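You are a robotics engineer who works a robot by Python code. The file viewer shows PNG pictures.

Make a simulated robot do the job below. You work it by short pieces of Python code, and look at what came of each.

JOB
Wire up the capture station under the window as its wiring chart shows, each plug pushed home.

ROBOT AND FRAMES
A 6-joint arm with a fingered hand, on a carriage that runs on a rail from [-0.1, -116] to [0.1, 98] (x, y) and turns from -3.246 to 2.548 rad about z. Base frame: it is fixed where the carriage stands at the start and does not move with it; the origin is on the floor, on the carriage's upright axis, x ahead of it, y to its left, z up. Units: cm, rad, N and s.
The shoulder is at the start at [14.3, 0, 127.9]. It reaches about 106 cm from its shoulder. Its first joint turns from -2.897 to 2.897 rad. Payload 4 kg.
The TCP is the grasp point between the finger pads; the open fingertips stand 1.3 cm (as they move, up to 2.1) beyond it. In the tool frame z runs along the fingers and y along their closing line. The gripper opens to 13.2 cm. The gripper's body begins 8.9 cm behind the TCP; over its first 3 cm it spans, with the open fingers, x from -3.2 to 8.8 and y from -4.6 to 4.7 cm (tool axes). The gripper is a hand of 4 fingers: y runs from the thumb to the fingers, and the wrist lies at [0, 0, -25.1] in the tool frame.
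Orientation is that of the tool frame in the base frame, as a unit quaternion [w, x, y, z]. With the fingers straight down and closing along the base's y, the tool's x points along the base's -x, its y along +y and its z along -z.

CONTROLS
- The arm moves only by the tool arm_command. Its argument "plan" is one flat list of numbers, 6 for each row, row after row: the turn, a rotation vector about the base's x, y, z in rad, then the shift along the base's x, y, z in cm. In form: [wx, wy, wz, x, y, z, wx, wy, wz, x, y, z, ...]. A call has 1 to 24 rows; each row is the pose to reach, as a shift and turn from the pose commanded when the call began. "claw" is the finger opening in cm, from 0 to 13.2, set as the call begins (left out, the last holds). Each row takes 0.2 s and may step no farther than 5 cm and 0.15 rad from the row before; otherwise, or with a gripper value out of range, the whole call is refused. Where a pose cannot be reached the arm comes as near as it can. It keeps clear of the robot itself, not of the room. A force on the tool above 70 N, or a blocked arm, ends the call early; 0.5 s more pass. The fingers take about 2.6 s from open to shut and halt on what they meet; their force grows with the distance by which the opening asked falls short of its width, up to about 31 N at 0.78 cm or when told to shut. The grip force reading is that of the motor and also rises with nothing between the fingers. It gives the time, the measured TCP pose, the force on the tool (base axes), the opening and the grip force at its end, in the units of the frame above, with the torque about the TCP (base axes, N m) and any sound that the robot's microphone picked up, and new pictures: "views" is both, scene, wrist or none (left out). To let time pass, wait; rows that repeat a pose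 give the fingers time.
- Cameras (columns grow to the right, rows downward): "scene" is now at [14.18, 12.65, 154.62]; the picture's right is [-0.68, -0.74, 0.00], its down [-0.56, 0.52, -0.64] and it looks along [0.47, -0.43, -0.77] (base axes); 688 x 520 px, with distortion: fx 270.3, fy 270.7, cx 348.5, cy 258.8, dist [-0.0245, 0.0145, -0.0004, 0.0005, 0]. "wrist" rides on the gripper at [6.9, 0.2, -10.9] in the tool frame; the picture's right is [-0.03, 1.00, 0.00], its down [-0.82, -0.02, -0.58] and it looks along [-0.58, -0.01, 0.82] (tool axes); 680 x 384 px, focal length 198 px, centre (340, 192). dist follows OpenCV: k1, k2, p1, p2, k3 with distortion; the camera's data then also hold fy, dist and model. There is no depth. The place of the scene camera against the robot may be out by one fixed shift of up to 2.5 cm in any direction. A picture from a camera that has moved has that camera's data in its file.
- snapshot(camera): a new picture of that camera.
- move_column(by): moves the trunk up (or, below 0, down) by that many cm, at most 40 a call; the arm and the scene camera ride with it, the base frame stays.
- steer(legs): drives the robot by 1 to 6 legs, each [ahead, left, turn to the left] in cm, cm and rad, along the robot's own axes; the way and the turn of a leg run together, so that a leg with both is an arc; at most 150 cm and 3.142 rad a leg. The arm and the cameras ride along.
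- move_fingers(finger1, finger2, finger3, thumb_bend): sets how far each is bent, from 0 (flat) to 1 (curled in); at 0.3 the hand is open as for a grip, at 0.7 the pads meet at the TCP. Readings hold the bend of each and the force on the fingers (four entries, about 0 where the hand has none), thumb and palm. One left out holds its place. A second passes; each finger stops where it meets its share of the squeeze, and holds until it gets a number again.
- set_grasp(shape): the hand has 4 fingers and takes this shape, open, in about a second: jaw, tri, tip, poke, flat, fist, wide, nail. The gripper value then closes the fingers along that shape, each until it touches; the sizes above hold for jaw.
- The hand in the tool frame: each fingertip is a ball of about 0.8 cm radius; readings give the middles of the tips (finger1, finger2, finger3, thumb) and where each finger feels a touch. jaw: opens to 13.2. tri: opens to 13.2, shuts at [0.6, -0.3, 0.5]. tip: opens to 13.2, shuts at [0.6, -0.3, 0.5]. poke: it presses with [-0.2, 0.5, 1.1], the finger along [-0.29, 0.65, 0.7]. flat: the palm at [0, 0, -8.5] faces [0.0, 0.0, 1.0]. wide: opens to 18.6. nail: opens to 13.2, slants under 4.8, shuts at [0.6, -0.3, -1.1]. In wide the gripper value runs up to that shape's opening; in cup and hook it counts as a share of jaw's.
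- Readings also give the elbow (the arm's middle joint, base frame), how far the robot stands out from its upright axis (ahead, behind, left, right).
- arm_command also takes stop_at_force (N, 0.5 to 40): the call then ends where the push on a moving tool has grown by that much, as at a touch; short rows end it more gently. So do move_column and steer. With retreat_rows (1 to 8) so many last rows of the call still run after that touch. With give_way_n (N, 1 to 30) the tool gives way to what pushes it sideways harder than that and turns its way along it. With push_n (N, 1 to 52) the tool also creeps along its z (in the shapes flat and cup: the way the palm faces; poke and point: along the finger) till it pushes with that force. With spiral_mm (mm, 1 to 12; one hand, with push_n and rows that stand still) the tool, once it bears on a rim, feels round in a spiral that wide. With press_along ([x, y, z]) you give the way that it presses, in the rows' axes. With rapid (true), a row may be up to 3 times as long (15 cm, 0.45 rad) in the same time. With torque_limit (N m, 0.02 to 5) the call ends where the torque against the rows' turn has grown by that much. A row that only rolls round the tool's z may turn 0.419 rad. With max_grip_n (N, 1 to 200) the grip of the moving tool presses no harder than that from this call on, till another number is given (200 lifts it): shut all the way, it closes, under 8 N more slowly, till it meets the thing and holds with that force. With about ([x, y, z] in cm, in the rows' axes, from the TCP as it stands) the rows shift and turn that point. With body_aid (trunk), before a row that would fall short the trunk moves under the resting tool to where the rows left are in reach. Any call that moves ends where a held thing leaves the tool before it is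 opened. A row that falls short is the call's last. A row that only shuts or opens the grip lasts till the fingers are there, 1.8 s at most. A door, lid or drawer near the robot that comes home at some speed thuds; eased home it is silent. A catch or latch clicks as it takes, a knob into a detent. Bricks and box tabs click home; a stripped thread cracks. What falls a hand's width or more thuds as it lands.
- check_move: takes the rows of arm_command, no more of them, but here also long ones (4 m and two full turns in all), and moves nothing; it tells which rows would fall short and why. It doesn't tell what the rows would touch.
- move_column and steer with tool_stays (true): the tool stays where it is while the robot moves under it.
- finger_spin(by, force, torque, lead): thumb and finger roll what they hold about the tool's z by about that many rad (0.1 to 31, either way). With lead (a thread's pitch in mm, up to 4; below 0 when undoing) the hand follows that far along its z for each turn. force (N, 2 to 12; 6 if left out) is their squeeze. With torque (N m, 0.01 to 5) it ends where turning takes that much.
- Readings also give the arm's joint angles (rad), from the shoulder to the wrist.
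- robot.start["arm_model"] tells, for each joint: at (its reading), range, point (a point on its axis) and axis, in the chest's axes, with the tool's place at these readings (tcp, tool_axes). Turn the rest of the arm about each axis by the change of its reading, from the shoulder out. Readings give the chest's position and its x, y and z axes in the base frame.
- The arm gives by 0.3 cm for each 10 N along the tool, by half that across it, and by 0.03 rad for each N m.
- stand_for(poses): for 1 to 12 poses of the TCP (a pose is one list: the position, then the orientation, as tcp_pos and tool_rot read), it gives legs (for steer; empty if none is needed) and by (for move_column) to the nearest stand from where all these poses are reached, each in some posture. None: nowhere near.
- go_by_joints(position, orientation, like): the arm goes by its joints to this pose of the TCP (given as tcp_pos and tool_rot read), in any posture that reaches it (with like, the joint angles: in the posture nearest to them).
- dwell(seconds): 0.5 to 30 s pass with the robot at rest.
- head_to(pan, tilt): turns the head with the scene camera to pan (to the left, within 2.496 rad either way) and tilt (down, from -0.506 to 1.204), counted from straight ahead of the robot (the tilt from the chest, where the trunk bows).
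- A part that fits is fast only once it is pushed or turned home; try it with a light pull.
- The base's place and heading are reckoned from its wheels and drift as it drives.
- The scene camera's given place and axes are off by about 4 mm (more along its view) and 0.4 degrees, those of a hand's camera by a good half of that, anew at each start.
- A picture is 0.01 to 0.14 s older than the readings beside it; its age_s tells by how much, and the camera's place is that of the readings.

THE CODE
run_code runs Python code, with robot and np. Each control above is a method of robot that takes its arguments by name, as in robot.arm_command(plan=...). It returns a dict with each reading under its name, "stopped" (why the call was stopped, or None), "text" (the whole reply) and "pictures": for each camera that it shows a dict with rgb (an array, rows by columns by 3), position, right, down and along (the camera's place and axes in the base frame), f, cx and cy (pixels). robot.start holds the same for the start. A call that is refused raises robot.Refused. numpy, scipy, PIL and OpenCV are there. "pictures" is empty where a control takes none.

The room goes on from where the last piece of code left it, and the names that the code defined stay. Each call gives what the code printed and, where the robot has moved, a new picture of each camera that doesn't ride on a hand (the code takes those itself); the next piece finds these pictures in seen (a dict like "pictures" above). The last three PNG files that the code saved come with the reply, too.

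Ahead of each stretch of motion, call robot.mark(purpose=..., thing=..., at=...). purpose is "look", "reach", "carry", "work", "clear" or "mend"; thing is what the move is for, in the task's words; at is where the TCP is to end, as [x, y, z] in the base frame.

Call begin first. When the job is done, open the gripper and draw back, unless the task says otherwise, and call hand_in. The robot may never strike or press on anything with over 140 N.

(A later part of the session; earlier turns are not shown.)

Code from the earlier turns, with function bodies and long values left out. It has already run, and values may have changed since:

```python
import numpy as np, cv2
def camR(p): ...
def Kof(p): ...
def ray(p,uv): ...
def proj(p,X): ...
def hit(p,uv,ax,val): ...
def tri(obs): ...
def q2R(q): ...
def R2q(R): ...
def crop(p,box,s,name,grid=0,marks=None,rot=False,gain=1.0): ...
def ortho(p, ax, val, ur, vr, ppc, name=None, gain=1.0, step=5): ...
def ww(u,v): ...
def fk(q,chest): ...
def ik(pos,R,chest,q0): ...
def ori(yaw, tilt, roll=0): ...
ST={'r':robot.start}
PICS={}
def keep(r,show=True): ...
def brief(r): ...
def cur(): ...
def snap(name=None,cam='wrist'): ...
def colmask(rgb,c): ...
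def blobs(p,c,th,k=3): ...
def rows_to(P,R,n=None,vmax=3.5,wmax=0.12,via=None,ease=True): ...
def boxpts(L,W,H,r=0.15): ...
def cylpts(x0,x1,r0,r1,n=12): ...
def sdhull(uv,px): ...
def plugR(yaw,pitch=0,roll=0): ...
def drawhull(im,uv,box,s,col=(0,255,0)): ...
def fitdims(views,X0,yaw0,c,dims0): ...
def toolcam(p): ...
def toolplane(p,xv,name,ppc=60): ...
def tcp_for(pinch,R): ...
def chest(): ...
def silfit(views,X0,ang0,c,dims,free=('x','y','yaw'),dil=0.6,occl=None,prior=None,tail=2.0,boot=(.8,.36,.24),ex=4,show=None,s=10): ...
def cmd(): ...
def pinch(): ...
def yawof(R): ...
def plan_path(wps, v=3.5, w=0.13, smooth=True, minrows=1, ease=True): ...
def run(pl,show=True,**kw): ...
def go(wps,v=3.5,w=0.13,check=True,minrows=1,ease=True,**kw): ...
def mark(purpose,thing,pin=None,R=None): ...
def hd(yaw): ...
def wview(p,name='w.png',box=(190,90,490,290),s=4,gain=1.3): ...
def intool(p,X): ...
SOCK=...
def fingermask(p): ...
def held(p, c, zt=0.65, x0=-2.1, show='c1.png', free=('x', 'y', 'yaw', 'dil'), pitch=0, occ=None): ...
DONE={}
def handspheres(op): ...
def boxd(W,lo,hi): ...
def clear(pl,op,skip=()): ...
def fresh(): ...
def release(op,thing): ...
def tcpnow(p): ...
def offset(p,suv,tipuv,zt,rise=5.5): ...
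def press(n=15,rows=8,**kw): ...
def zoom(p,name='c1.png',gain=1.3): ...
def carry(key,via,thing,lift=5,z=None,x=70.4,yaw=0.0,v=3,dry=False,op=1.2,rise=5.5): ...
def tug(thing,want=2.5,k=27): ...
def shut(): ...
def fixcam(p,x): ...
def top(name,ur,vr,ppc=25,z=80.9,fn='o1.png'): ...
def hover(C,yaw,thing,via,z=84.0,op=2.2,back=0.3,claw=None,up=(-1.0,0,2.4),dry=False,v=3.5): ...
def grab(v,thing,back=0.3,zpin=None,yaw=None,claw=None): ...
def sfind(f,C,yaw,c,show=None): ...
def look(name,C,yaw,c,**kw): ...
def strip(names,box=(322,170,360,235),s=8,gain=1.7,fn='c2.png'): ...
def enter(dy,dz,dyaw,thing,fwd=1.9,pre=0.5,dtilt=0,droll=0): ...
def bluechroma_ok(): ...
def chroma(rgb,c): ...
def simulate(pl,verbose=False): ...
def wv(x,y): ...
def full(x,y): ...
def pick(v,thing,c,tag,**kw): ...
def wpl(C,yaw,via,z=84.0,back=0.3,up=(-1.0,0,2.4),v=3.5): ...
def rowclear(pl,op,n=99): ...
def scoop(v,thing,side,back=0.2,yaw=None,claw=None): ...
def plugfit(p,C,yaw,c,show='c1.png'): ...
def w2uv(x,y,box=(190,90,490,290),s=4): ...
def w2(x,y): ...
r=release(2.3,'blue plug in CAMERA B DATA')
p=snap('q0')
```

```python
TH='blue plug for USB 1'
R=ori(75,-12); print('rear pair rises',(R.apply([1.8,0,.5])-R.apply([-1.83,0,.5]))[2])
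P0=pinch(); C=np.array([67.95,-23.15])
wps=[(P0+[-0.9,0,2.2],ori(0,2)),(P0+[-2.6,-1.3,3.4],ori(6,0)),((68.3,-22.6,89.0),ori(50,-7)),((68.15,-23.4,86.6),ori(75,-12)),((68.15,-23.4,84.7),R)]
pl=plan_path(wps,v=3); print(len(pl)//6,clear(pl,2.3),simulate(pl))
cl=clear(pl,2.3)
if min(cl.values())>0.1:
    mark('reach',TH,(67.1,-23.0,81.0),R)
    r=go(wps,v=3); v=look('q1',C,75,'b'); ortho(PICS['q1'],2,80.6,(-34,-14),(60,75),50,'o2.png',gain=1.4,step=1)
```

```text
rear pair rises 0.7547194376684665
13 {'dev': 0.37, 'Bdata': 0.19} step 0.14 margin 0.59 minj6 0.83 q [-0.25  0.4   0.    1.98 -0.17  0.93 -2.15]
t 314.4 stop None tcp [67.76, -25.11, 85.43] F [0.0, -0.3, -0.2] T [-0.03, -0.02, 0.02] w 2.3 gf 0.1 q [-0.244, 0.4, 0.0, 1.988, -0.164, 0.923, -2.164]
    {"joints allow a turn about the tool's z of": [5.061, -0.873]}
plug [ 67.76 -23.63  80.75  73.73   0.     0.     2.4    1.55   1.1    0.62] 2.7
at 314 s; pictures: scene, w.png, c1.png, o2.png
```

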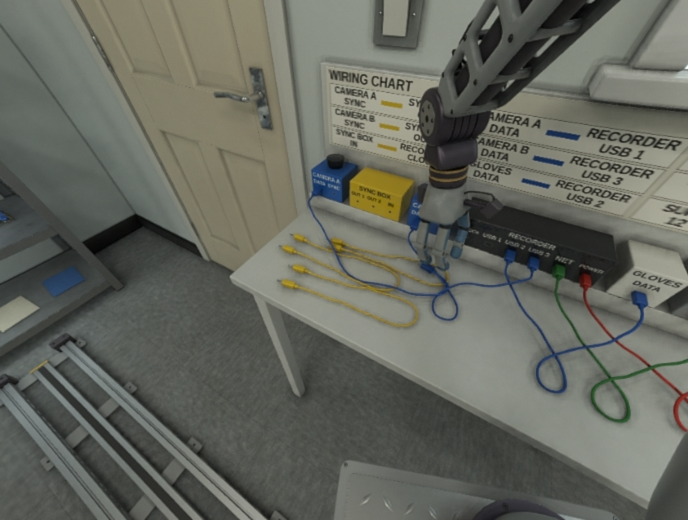

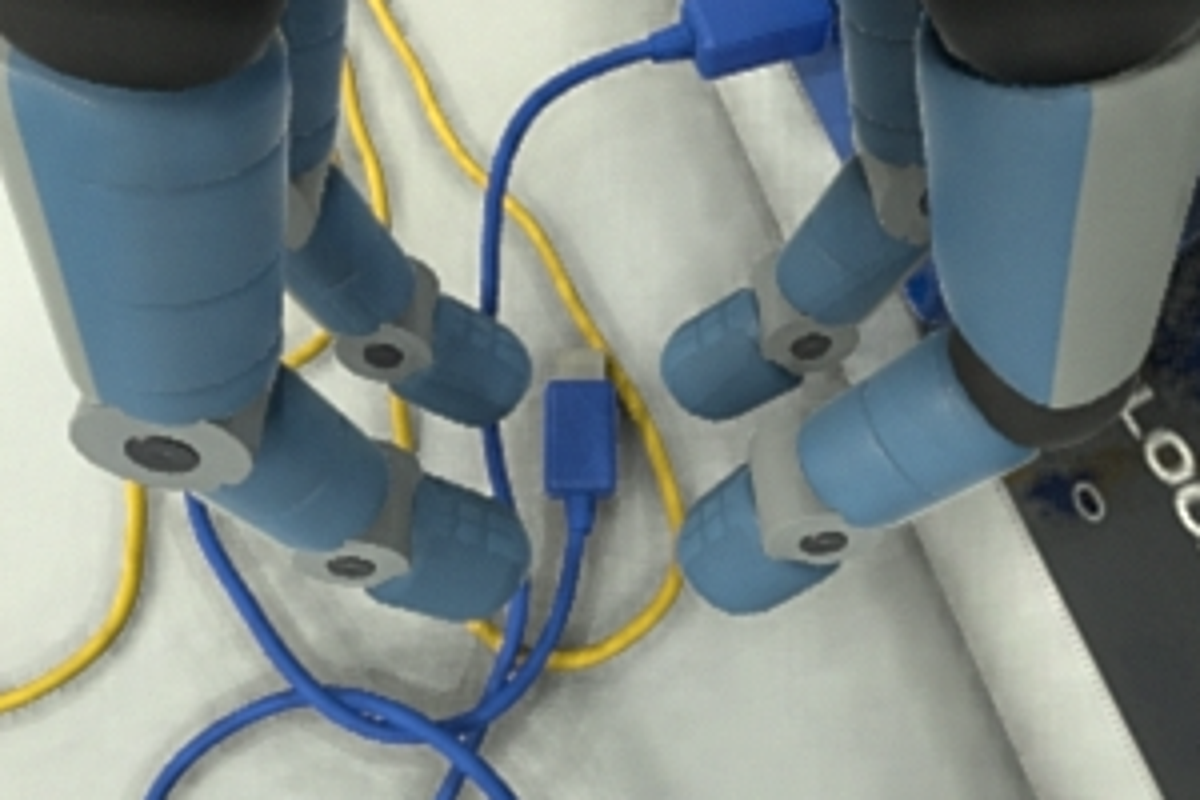

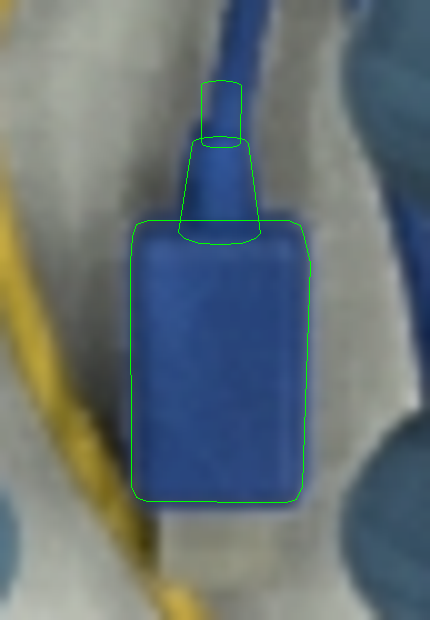

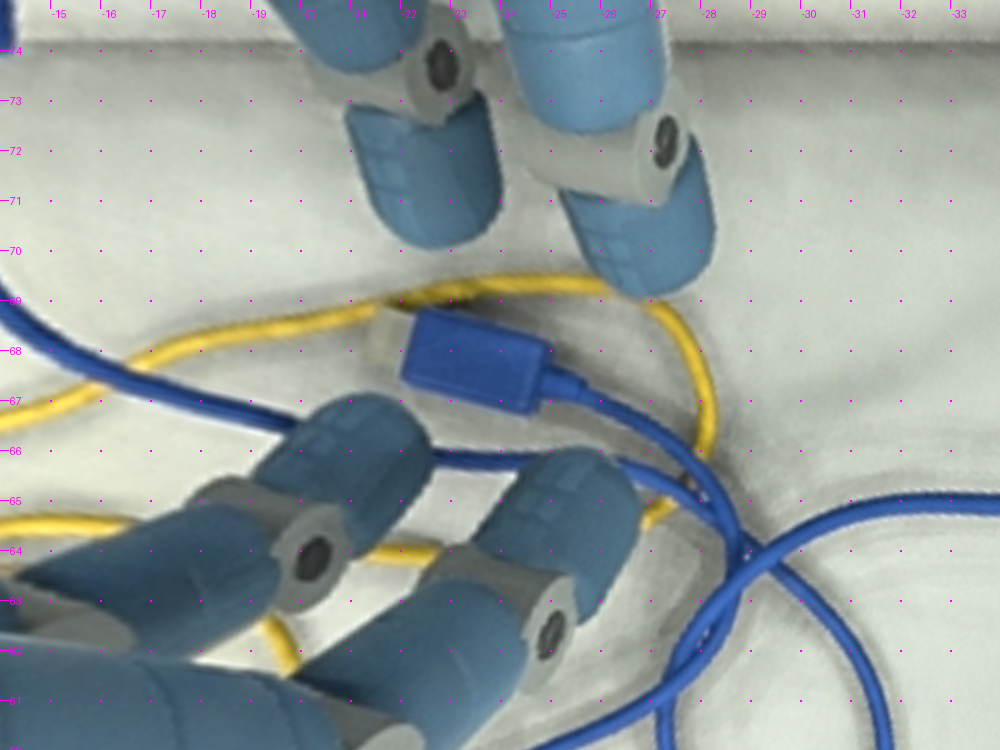

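```python
yaw=74; R=ori(yaw,-12); G=v[:3]-0.25*hd(v[3]); G[2]=0; n=hd(yaw+90); Z=np.array([0,0,1.])
wps=[(G-0.4*n+83.6*Z,R),(G-0.35*n+82.25*Z,R)]
pl=plan_path(wps,v=0.8,smooth=False,ease=False); print(len(pl)//6,clear(pl,0.5))
r=run(pl,claw=0.5,show=False); print(r['tcp_pos'],r['ft_force'],r['stopped']); fresh(); p=snap('q2'); wview(p,'w1.png')
pl=plan_path([(G+0.05*n+82.2*Z,R)],v=0.15,smooth=False,ease=False)
pl2=plan_path([(G+0.05*n+82.2*Z,R),(G+0.2*n+81.45*Z,R),(G+1.15*n+81.38*Z,R),(G+1.15*n+80.7*Z,R)],v=0.45,ease=False,smooth=False)
pl=list(pl[:12])+list(pl2); print(len(pl)//6,clear(pl,2.2))
r=run(pl,stop_at_force=3,claw=2.2,show=False); print('down: tcp',r['tcp_pos'],'F',r['ft_force'],'stop',r['stopped'],r.get('touch')); fresh(); print(pinch())
p=snap('q3'); wview(p)
```

```text
3 {'dev': 0.84}
[67.47, -25.49, 83.34] [-0.6, -0.2, 1.0] None
9 {'dev': 0.67}
down: tcp [66.34, -25.12, 81.87] F [1.1, 0.5, 1.4] stop stopped in row 9: the force on the tool changed by as much as was asked; the commanded pose now lies on the row's line, as far along as the tool got [None, [-2.28, 1.81, 1.45], None, None]
[ 66.7710452  -23.51723306  80.95049469]
at 318 s; pictures: scene, w1.png, w.png
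```

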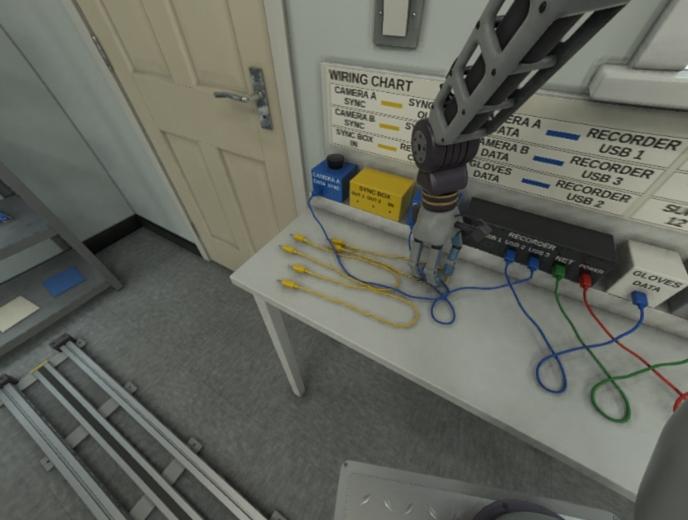

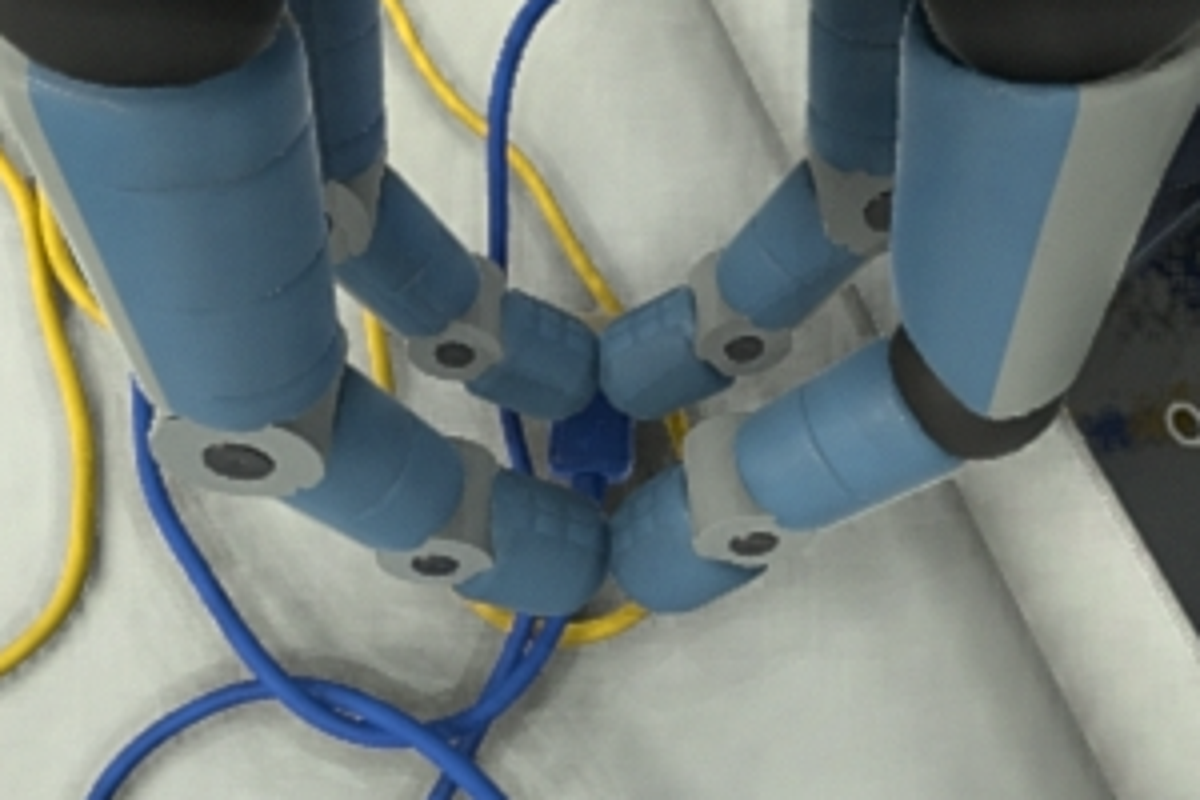

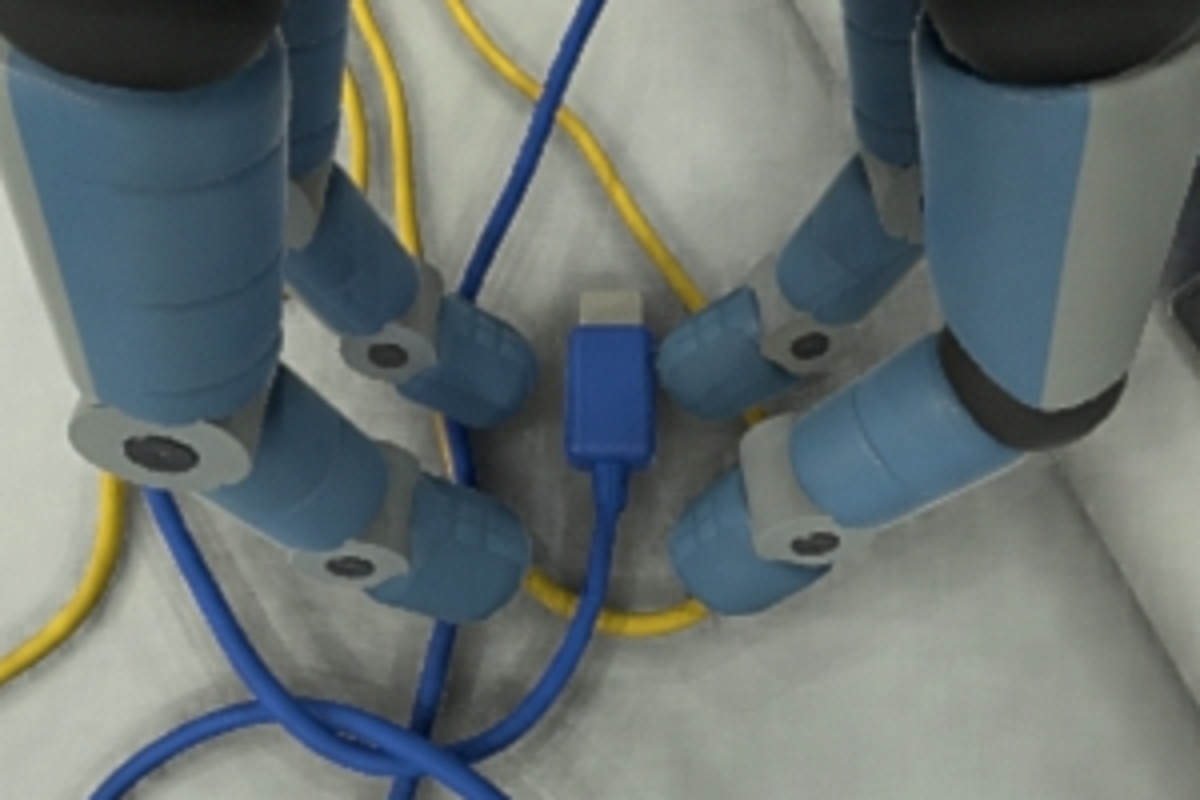

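```python
v=plugfit(p,(67.0,-23.7),74,'b'); P0=pinch(); print('ahead of pinch',(v[:3]-P0)@hd(v[3]),'left',(v[:3]-P0)@hd(v[3]+90), ST['r']['fingertips'])
```

```text
plug [ 66.82 -24.16  80.75  71.26] 2.9
ahead of pinch -0.5904236251657213 left -0.25398304133470506 [[1.79, 1.82, 0.48], [-1.79, 1.78, 0.51], [-1.86, -1.87, 0.49], [1.95, -1.91, 0.51]]
at 318 s; pictures: c1.png
```

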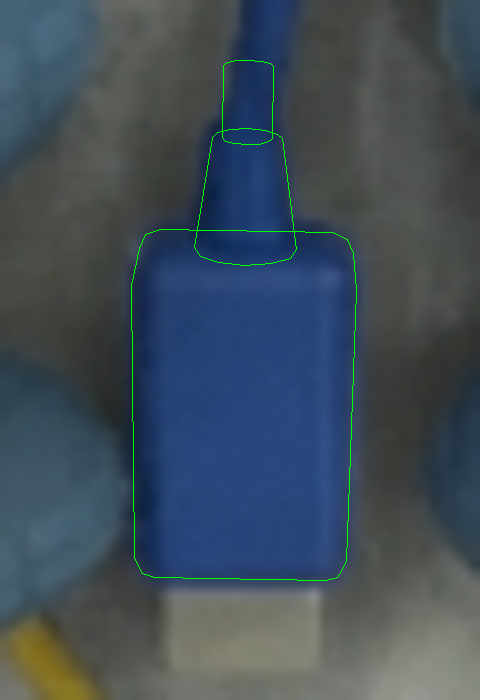

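```python
R=ori(72,-12); n=hd(72+90); h=hd(72)
pl=plan_path([(P0-0.22*n+[0,0,0.12],R),(P0-0.22*n-0.9*h+[0,0,0.1],R),(P0-0.2*n-0.95*h+[0,0,-0.12],R)],v=0.3,ease=False,smooth=False); print(len(pl)//6)
r=run(pl,stop_at_force=4,show=False); print(r['tcp_pos'],r['ft_force'],r['stopped'],r.get('touch')); fresh(); P0=pinch(); print(P0)
p=snap('q4'); wview(p); v=plugfit(p,v[:2],72,'b'); a=(v[:3]-P0)@hd(v[3]); print('ahead of pinch',a,'left',(v[:3]-P0)@hd(v[3]+90))
if 0.05<a<0.6:
    r=run([0,0,0,0,0,0.0]*3,claw=0.7,show=False); print(r['finger forces'],r.get('touch'),r['stopped']); p=snap('q5'); wview(p,'w1.png')
```

```text
5
[66.08, -25.97, 81.91] [0.5, 0.5, 1.0] None None
[ 66.62239317 -24.41037706  80.95058473]
plug [ 66.7  -24.91  80.75  66.38] 2.6
ahead of pinch -0.43004558502778867 left -0.2696599176396822
at 320 s; pictures: scene, w.png, c1.png
```

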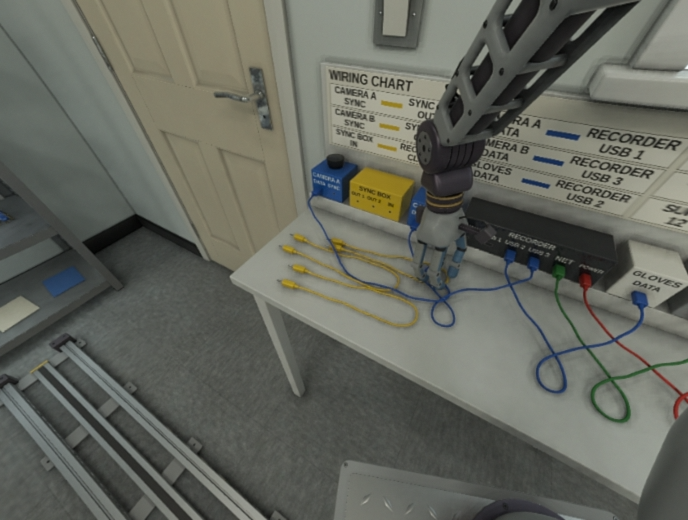

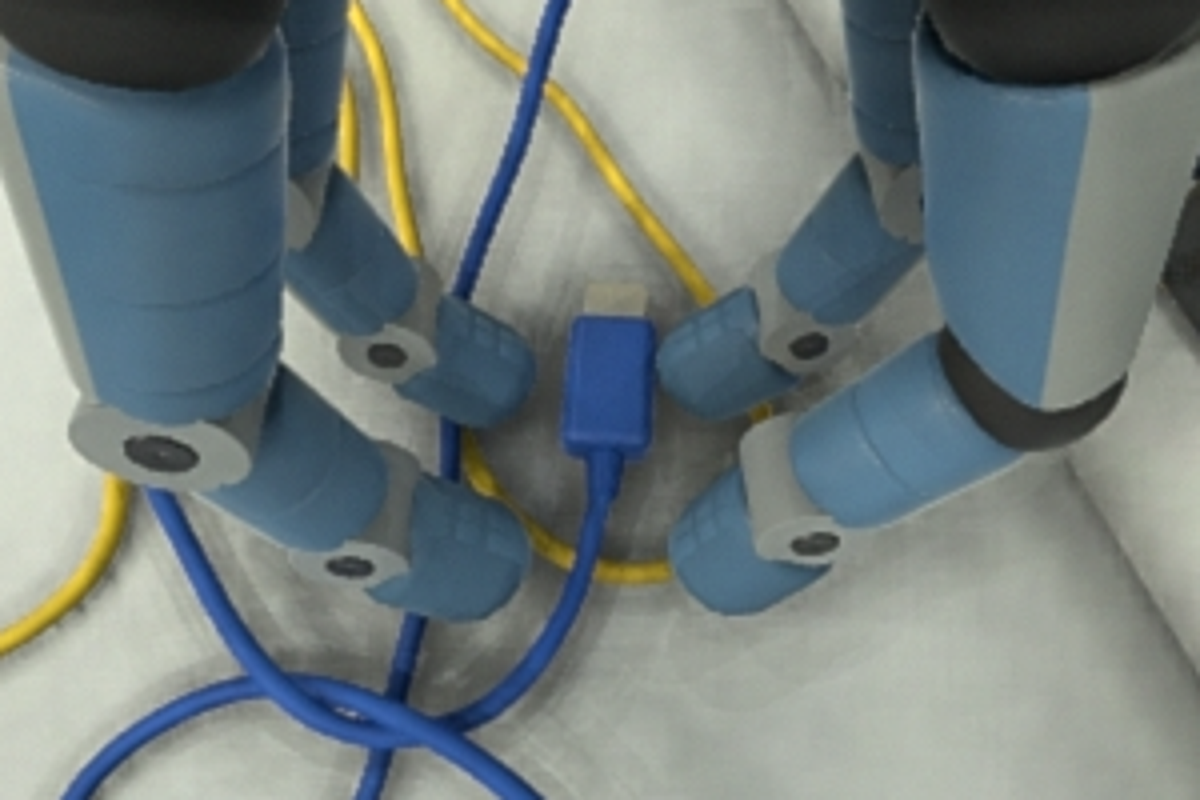

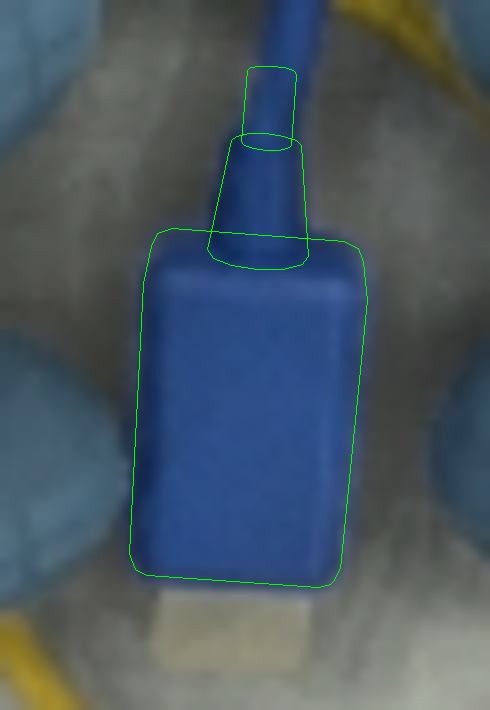

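```python
r=run([0,0,0,0,0,0.0]*3,claw=0.7,show=False); print(r['finger forces'],r.get('touch'),r['stopped']); p=snap('q5'); wview(p,'w1.png')
SOCK.update(usb1=-32.3,clock=-28.3,out1=-3.2,out2=-7.2); SOCK['in']=-11.2; SOCK['usb2']=-36.4; SOCK['usb3']=-40.5; SOCK['rnet']=-44.8
if min(r['finger forces'][1:3])>3:
    P0=pinch()
    wps=[(P0+[0.1,0,1.0],ori(70,-11)),((68.4,-27.2,82.7),ori(45,-6)),((70.4,-30.5,82.6),ori(12,0)),((71.6,-31.6,82.1),ori(0,0))]
    pl=plan_path(wps,v=2); print(len(pl)//6,clear(pl,1.0),simulate(pl))
    mark('carry',TH,(70.6,-31.6,80.9),ori(0,0))
    r=go(wps,v=2); print(r['finger forces'],r['stopped']); fresh()
    p=snap('q6'); wview(p); f=top('s33',(-44,8),(52,76),ppc=25)
```

```text
[0.0, 2.4, 3.4, 0.1, 0.0, 0.1] [None, [-1.81, 0.87, 0.61], [-1.91, -0.92, 0.59], None] None
at 321 s; pictures: scene, w1.png
```

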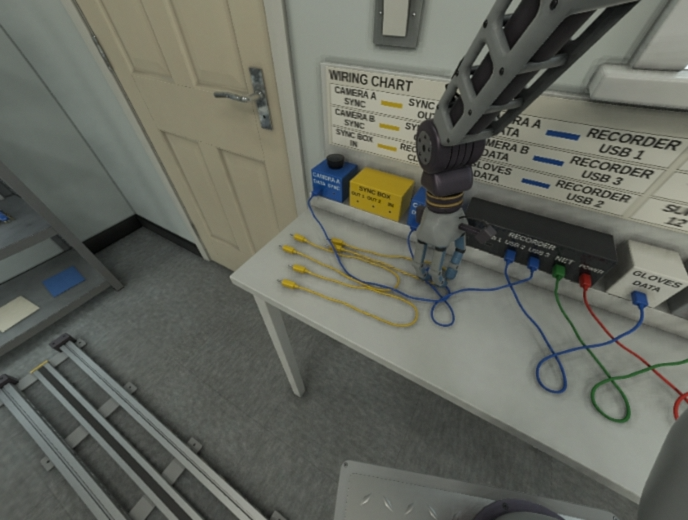

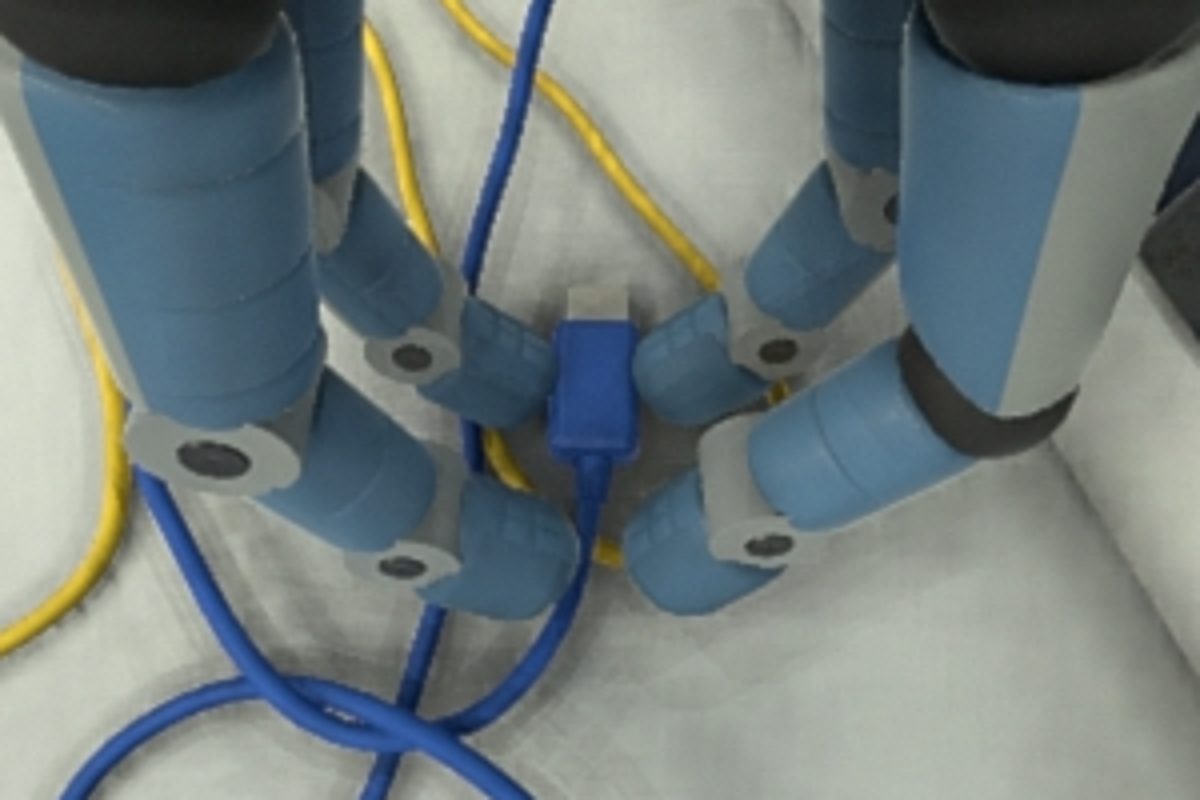

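```python
P0=pinch()
wps=[(P0+[0.1,0,1.0],ori(70,-11)),((68.4,-27.2,82.7),ori(45,-6)),((70.4,-30.5,82.6),ori(12,0)),((71.6,-31.6,82.1),ori(0,0))]
pl=plan_path(wps,v=2); print(len(pl)//6,clear(pl,1.0),simulate(pl))
mark('carry',TH,(70.6,-31.6,80.9),ori(0,0))
r=go(wps,v=2); print(r['finger forces'],r['stopped']); fresh()
p=snap('q6'); wview(p); f=top('s33',(-44,8),(52,76),ppc=25)
```

```text
11 {'dev': 0.94, 'usb2': -0.9} step 0.11 margin 0.40 minj6 0.64 q [-0.03  0.35  0.    2.15  0.    0.64 -1.18]
t 324.2 stop None tcp [69.9, -31.53, 82.84] F [-1.7, 3.2, 1.6] T [-0.21, -0.11, -0.01] w 0.79 gf 0.0 q [-0.023, 0.347, 0.0, 2.15, -0.002, 0.644, -1.168]
    {'touch': [None, [-1.7, 0.91, 0.54], [-1.92, -0.79, 0.61], None], "joints allow a turn about the tool's z of": [4.189, -1.745]}
[0.1, 10.6, 14.7, 0.0, 0.0, 0.0] None
at 324 s; pictures: scene, w.png, o1.png
```

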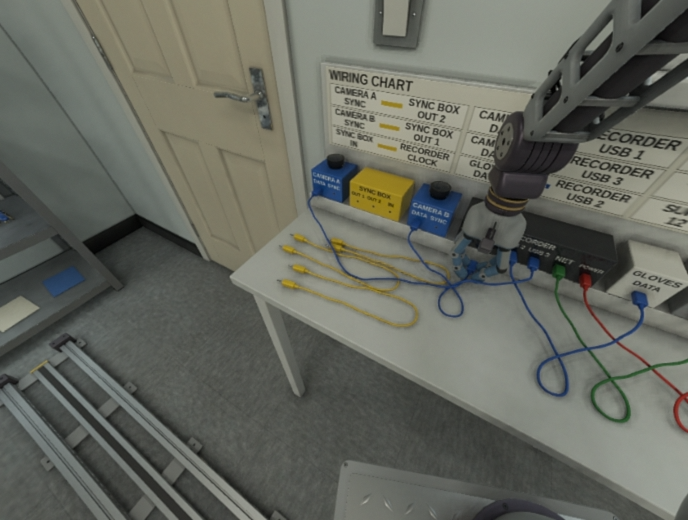

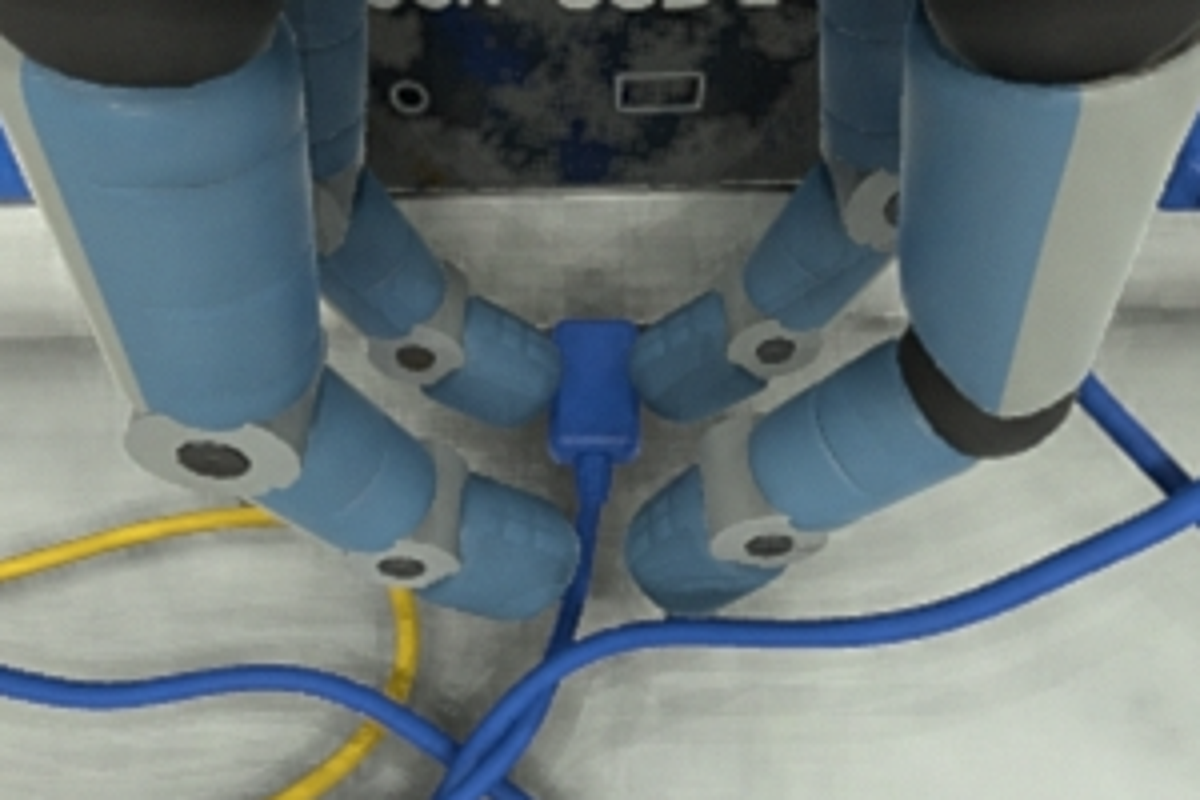

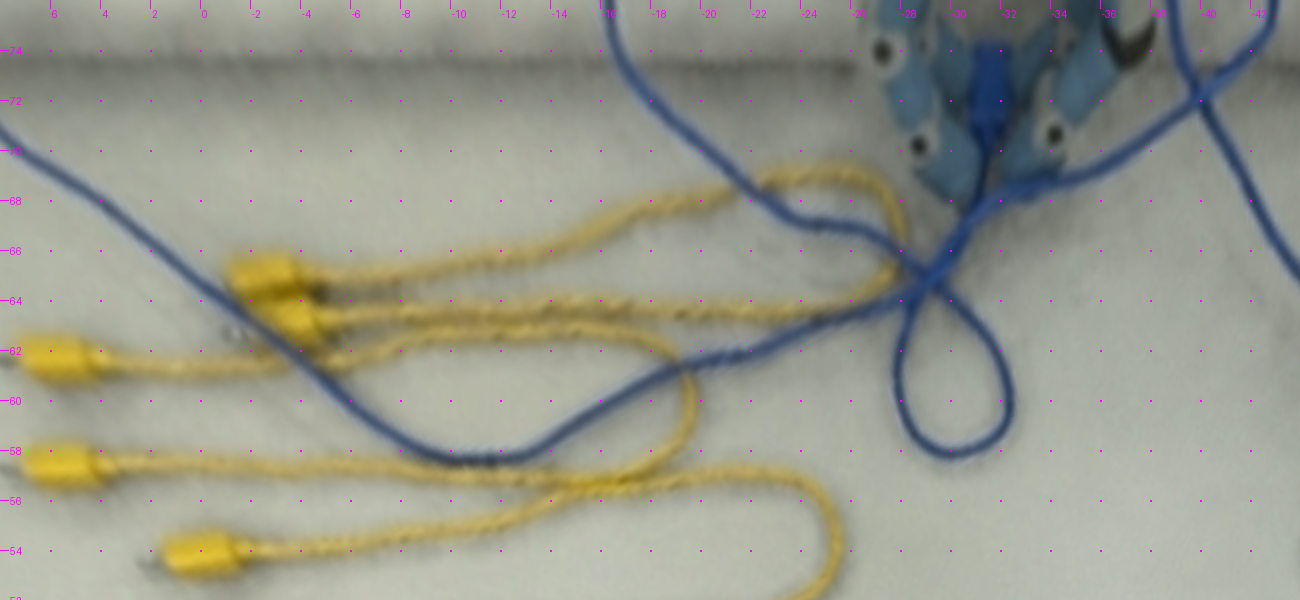

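```python
R=ori(14,-1); P0=pinch()
wps=[(P0+[-0.3,1.1,-0.1],ori(3,0)),((70.7,-30.1,81.7),R),((70.65,-30.1,80.7),R)]
pl=plan_path(wps,v=0.5,ease=False,smooth=False); print(len(pl)//6,clear(pl[12:],1.5),clear(pl[-6:],2.3))
mark('mend',TH+', level it and set the grip',(70.65,-30.1,80.9),R)
pl1=plan_path(wps[:2],v=0.6,smooth=False,ease=False); r=run(pl1,show=False); print(r['tcp_pos'],r['ft_force'],r['stopped'])
pl=plan_path(wps[2:],v=0.35,ease=False,smooth=False)
r=run(pl,stop_at_force=4,show=False); print(r['tcp_pos'],r['ft_force'],r['stopped'],r['finger forces'],r.get('touch')); fresh(); print(pinch())
p=snap('q7'); wview(p)
```

```text
7 {'dev': 0.78, 'usb2': -0.68} {'dev': 0.8, 'usb2': -0.76}
[68.67, -30.75, 82.11] [-0.8, 0.4, 0.4] None
[68.79, -30.71, 81.59] [0.4, 0.0, 2.7] stopped in row 3: the force on the tool changed by as much as was asked; the commanded pose now lies on the row's line, as far along as the tool got [0.0, 16.4, 16.5, 0.1, 0.0, 0.1] [None, [-1.84, 0.84, 0.6], [-1.86, -0.95, 0.59], None]
[ 70.50363968 -30.30291839  80.94048017]
at 327 s; pictures: scene, w.png
```

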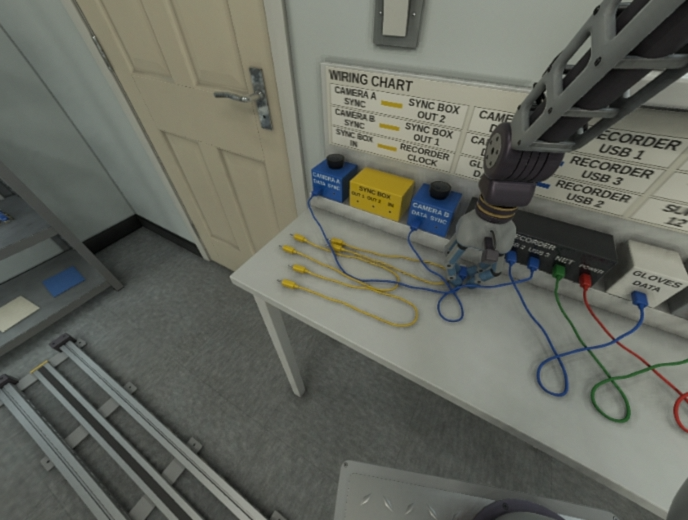

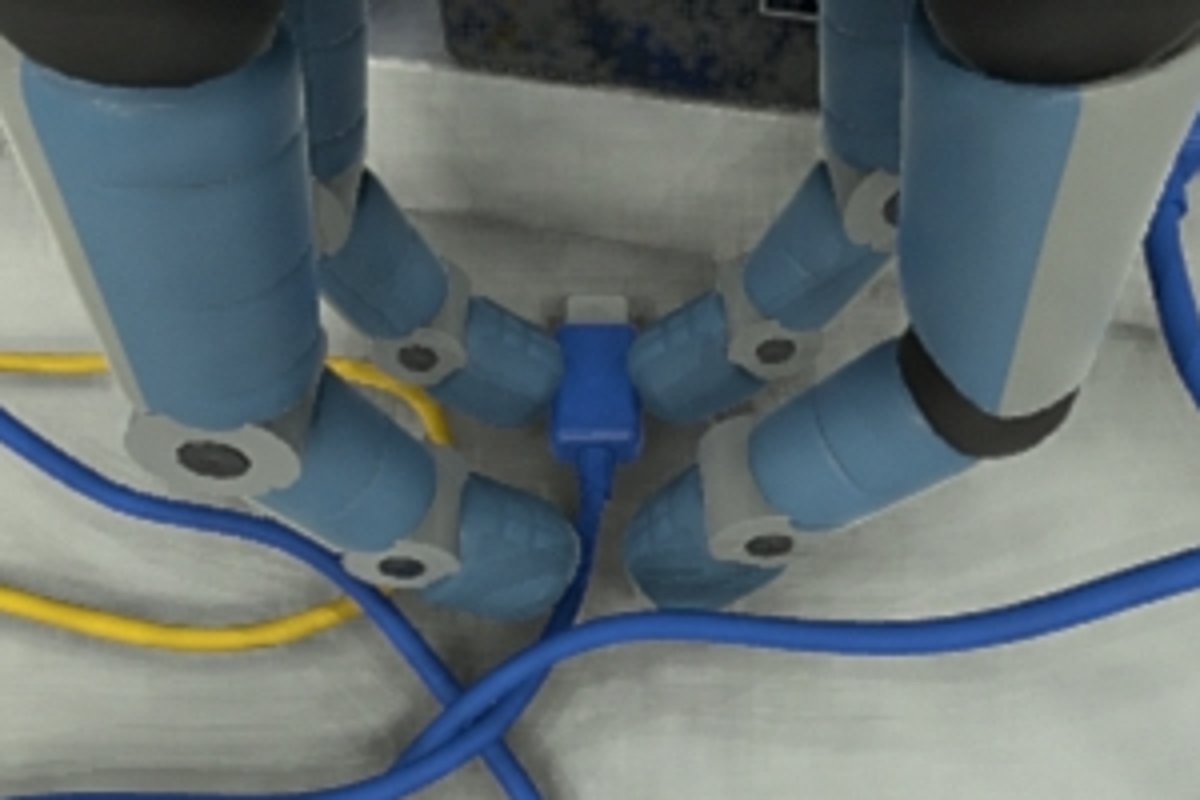

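```python
r=run([0,0,0,0,0.08,0.03]*3,claw=2.7,show=False); print(r['tcp_pos'],r['ft_force'],r['finger forces'],r['fingertips'],r.get('touch')); fresh()
p=snap('q8'); vv,cost=held(p,'b',zt=cmd()[0][2]-80.87,x0=-1.4); xt=intool(p,vv[:3]); print(vv.round(2),xt.round(2),cost); wview(p)
```

```text
[68.79, -30.57, 81.66] [-0.7, 0.3, -0.4] [0.0, 2.1, 2.1, 0.0, 0.0, 0.0] [[1.79, 2.16, 0.55], [-1.84, 1.44, 0.31], [-1.75, -1.55, 0.23], [1.85, -2.1, 0.56]] [None, [-1.83, 0.95, 0.27], [-1.92, -0.84, 0.31], None]
[ 70.09 -30.26  80.83  11.69   0.     0.     2.4    1.55   1.1    0.82] [-1.51  0.03  0.78] 2.570478373232637
at 329 s; pictures: scene, c1.png, w.png
```

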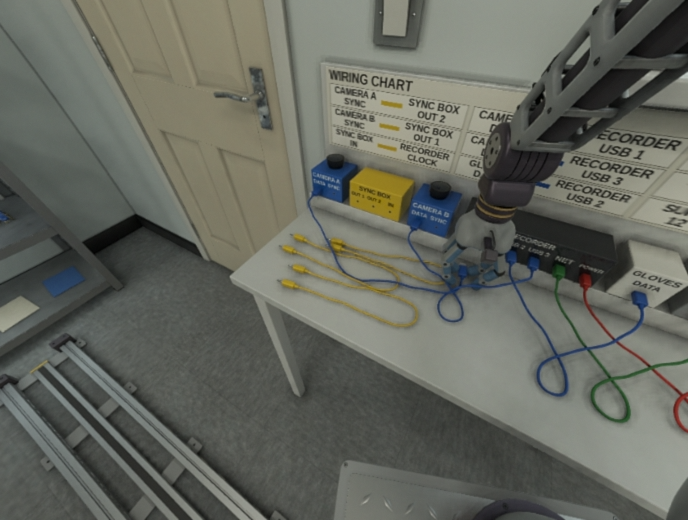

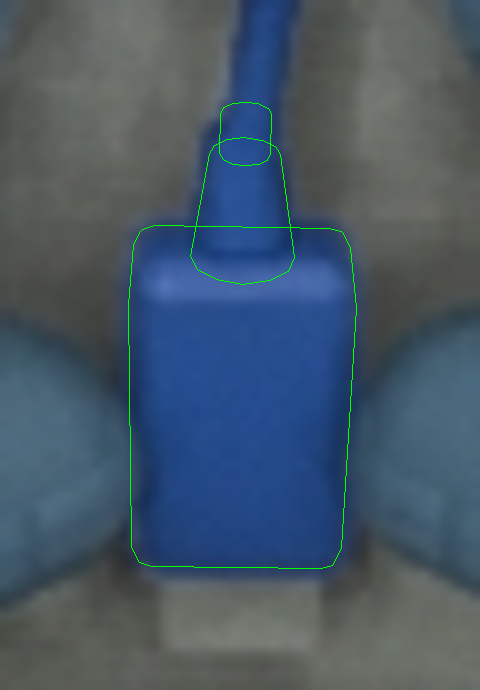

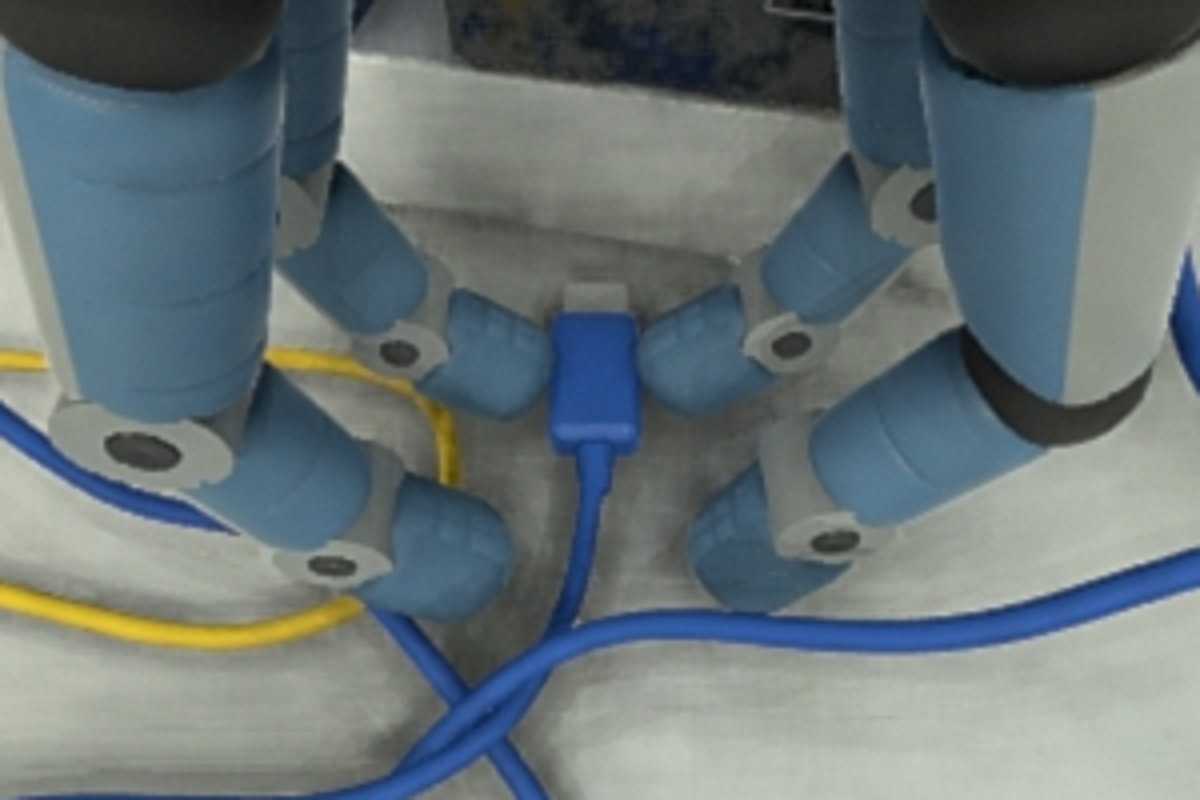

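```python
r=run([0,0,0,0,0.1,0.0]*2,claw=3.2,show=False); print(r['tcp_pos'],r['ft_force'],r['finger forces'],r['fingertips'],r.get('touch')); fresh()
p=snap('q9'); vv,cost=held(p,'b',zt=cmd()[0][2]-80.87,x0=-1.5); xt=intool(p,vv[:3]); print(vv.round(2),xt.round(2),cost); wview(p)
if max(r['finger forces'][1:3])<0.5:
    d=np.clip(2.1+xt[0],0,0.9); P0=pinch(); R=cmd()[1]; y=yawof(R)
    r=run(plan_path([(P0-d*hd(y)+xt[1]*hd(y+90)+[0,0,-0.1],R)],v=0.3,ease=False,smooth=False),show=False); print(r['tcp_pos'],r['ft_force']); fresh()
    p=snap('q10'); vv,cost=held(p,'b',zt=cmd()[0][2]-80.87); xt=intool(p,vv[:3]); print(vv.round(2),xt.round(2),cost); wview(p,'w1.png')
```

```text
[68.79, -30.57, 81.66] [0.4, -0.2, 0.5] [0.0, 0.0, 0.0, 0.1, 0.0, 0.0] [[1.77, 2.32, 0.52], [-1.84, 2.39, 0.52], [-1.81, -2.36, 0.52], [1.85, -2.44, 0.5]] None
[ 69.85 -30.3   80.83  12.44   0.     0.     2.4    1.55   1.1    0.38] [-1.27  0.05  0.79] 3.5640045449179665
[68.05, -30.68, 81.47] [0.1, -0.1, 0.0]
[ 69.77 -30.32  80.83  12.19   0.     0.     2.4    1.55   1.1    0.26] [-1.93 -0.07  0.61] 4.632546724721998
at 331 s; pictures: scene, w.png, c1.png, w1.png
```

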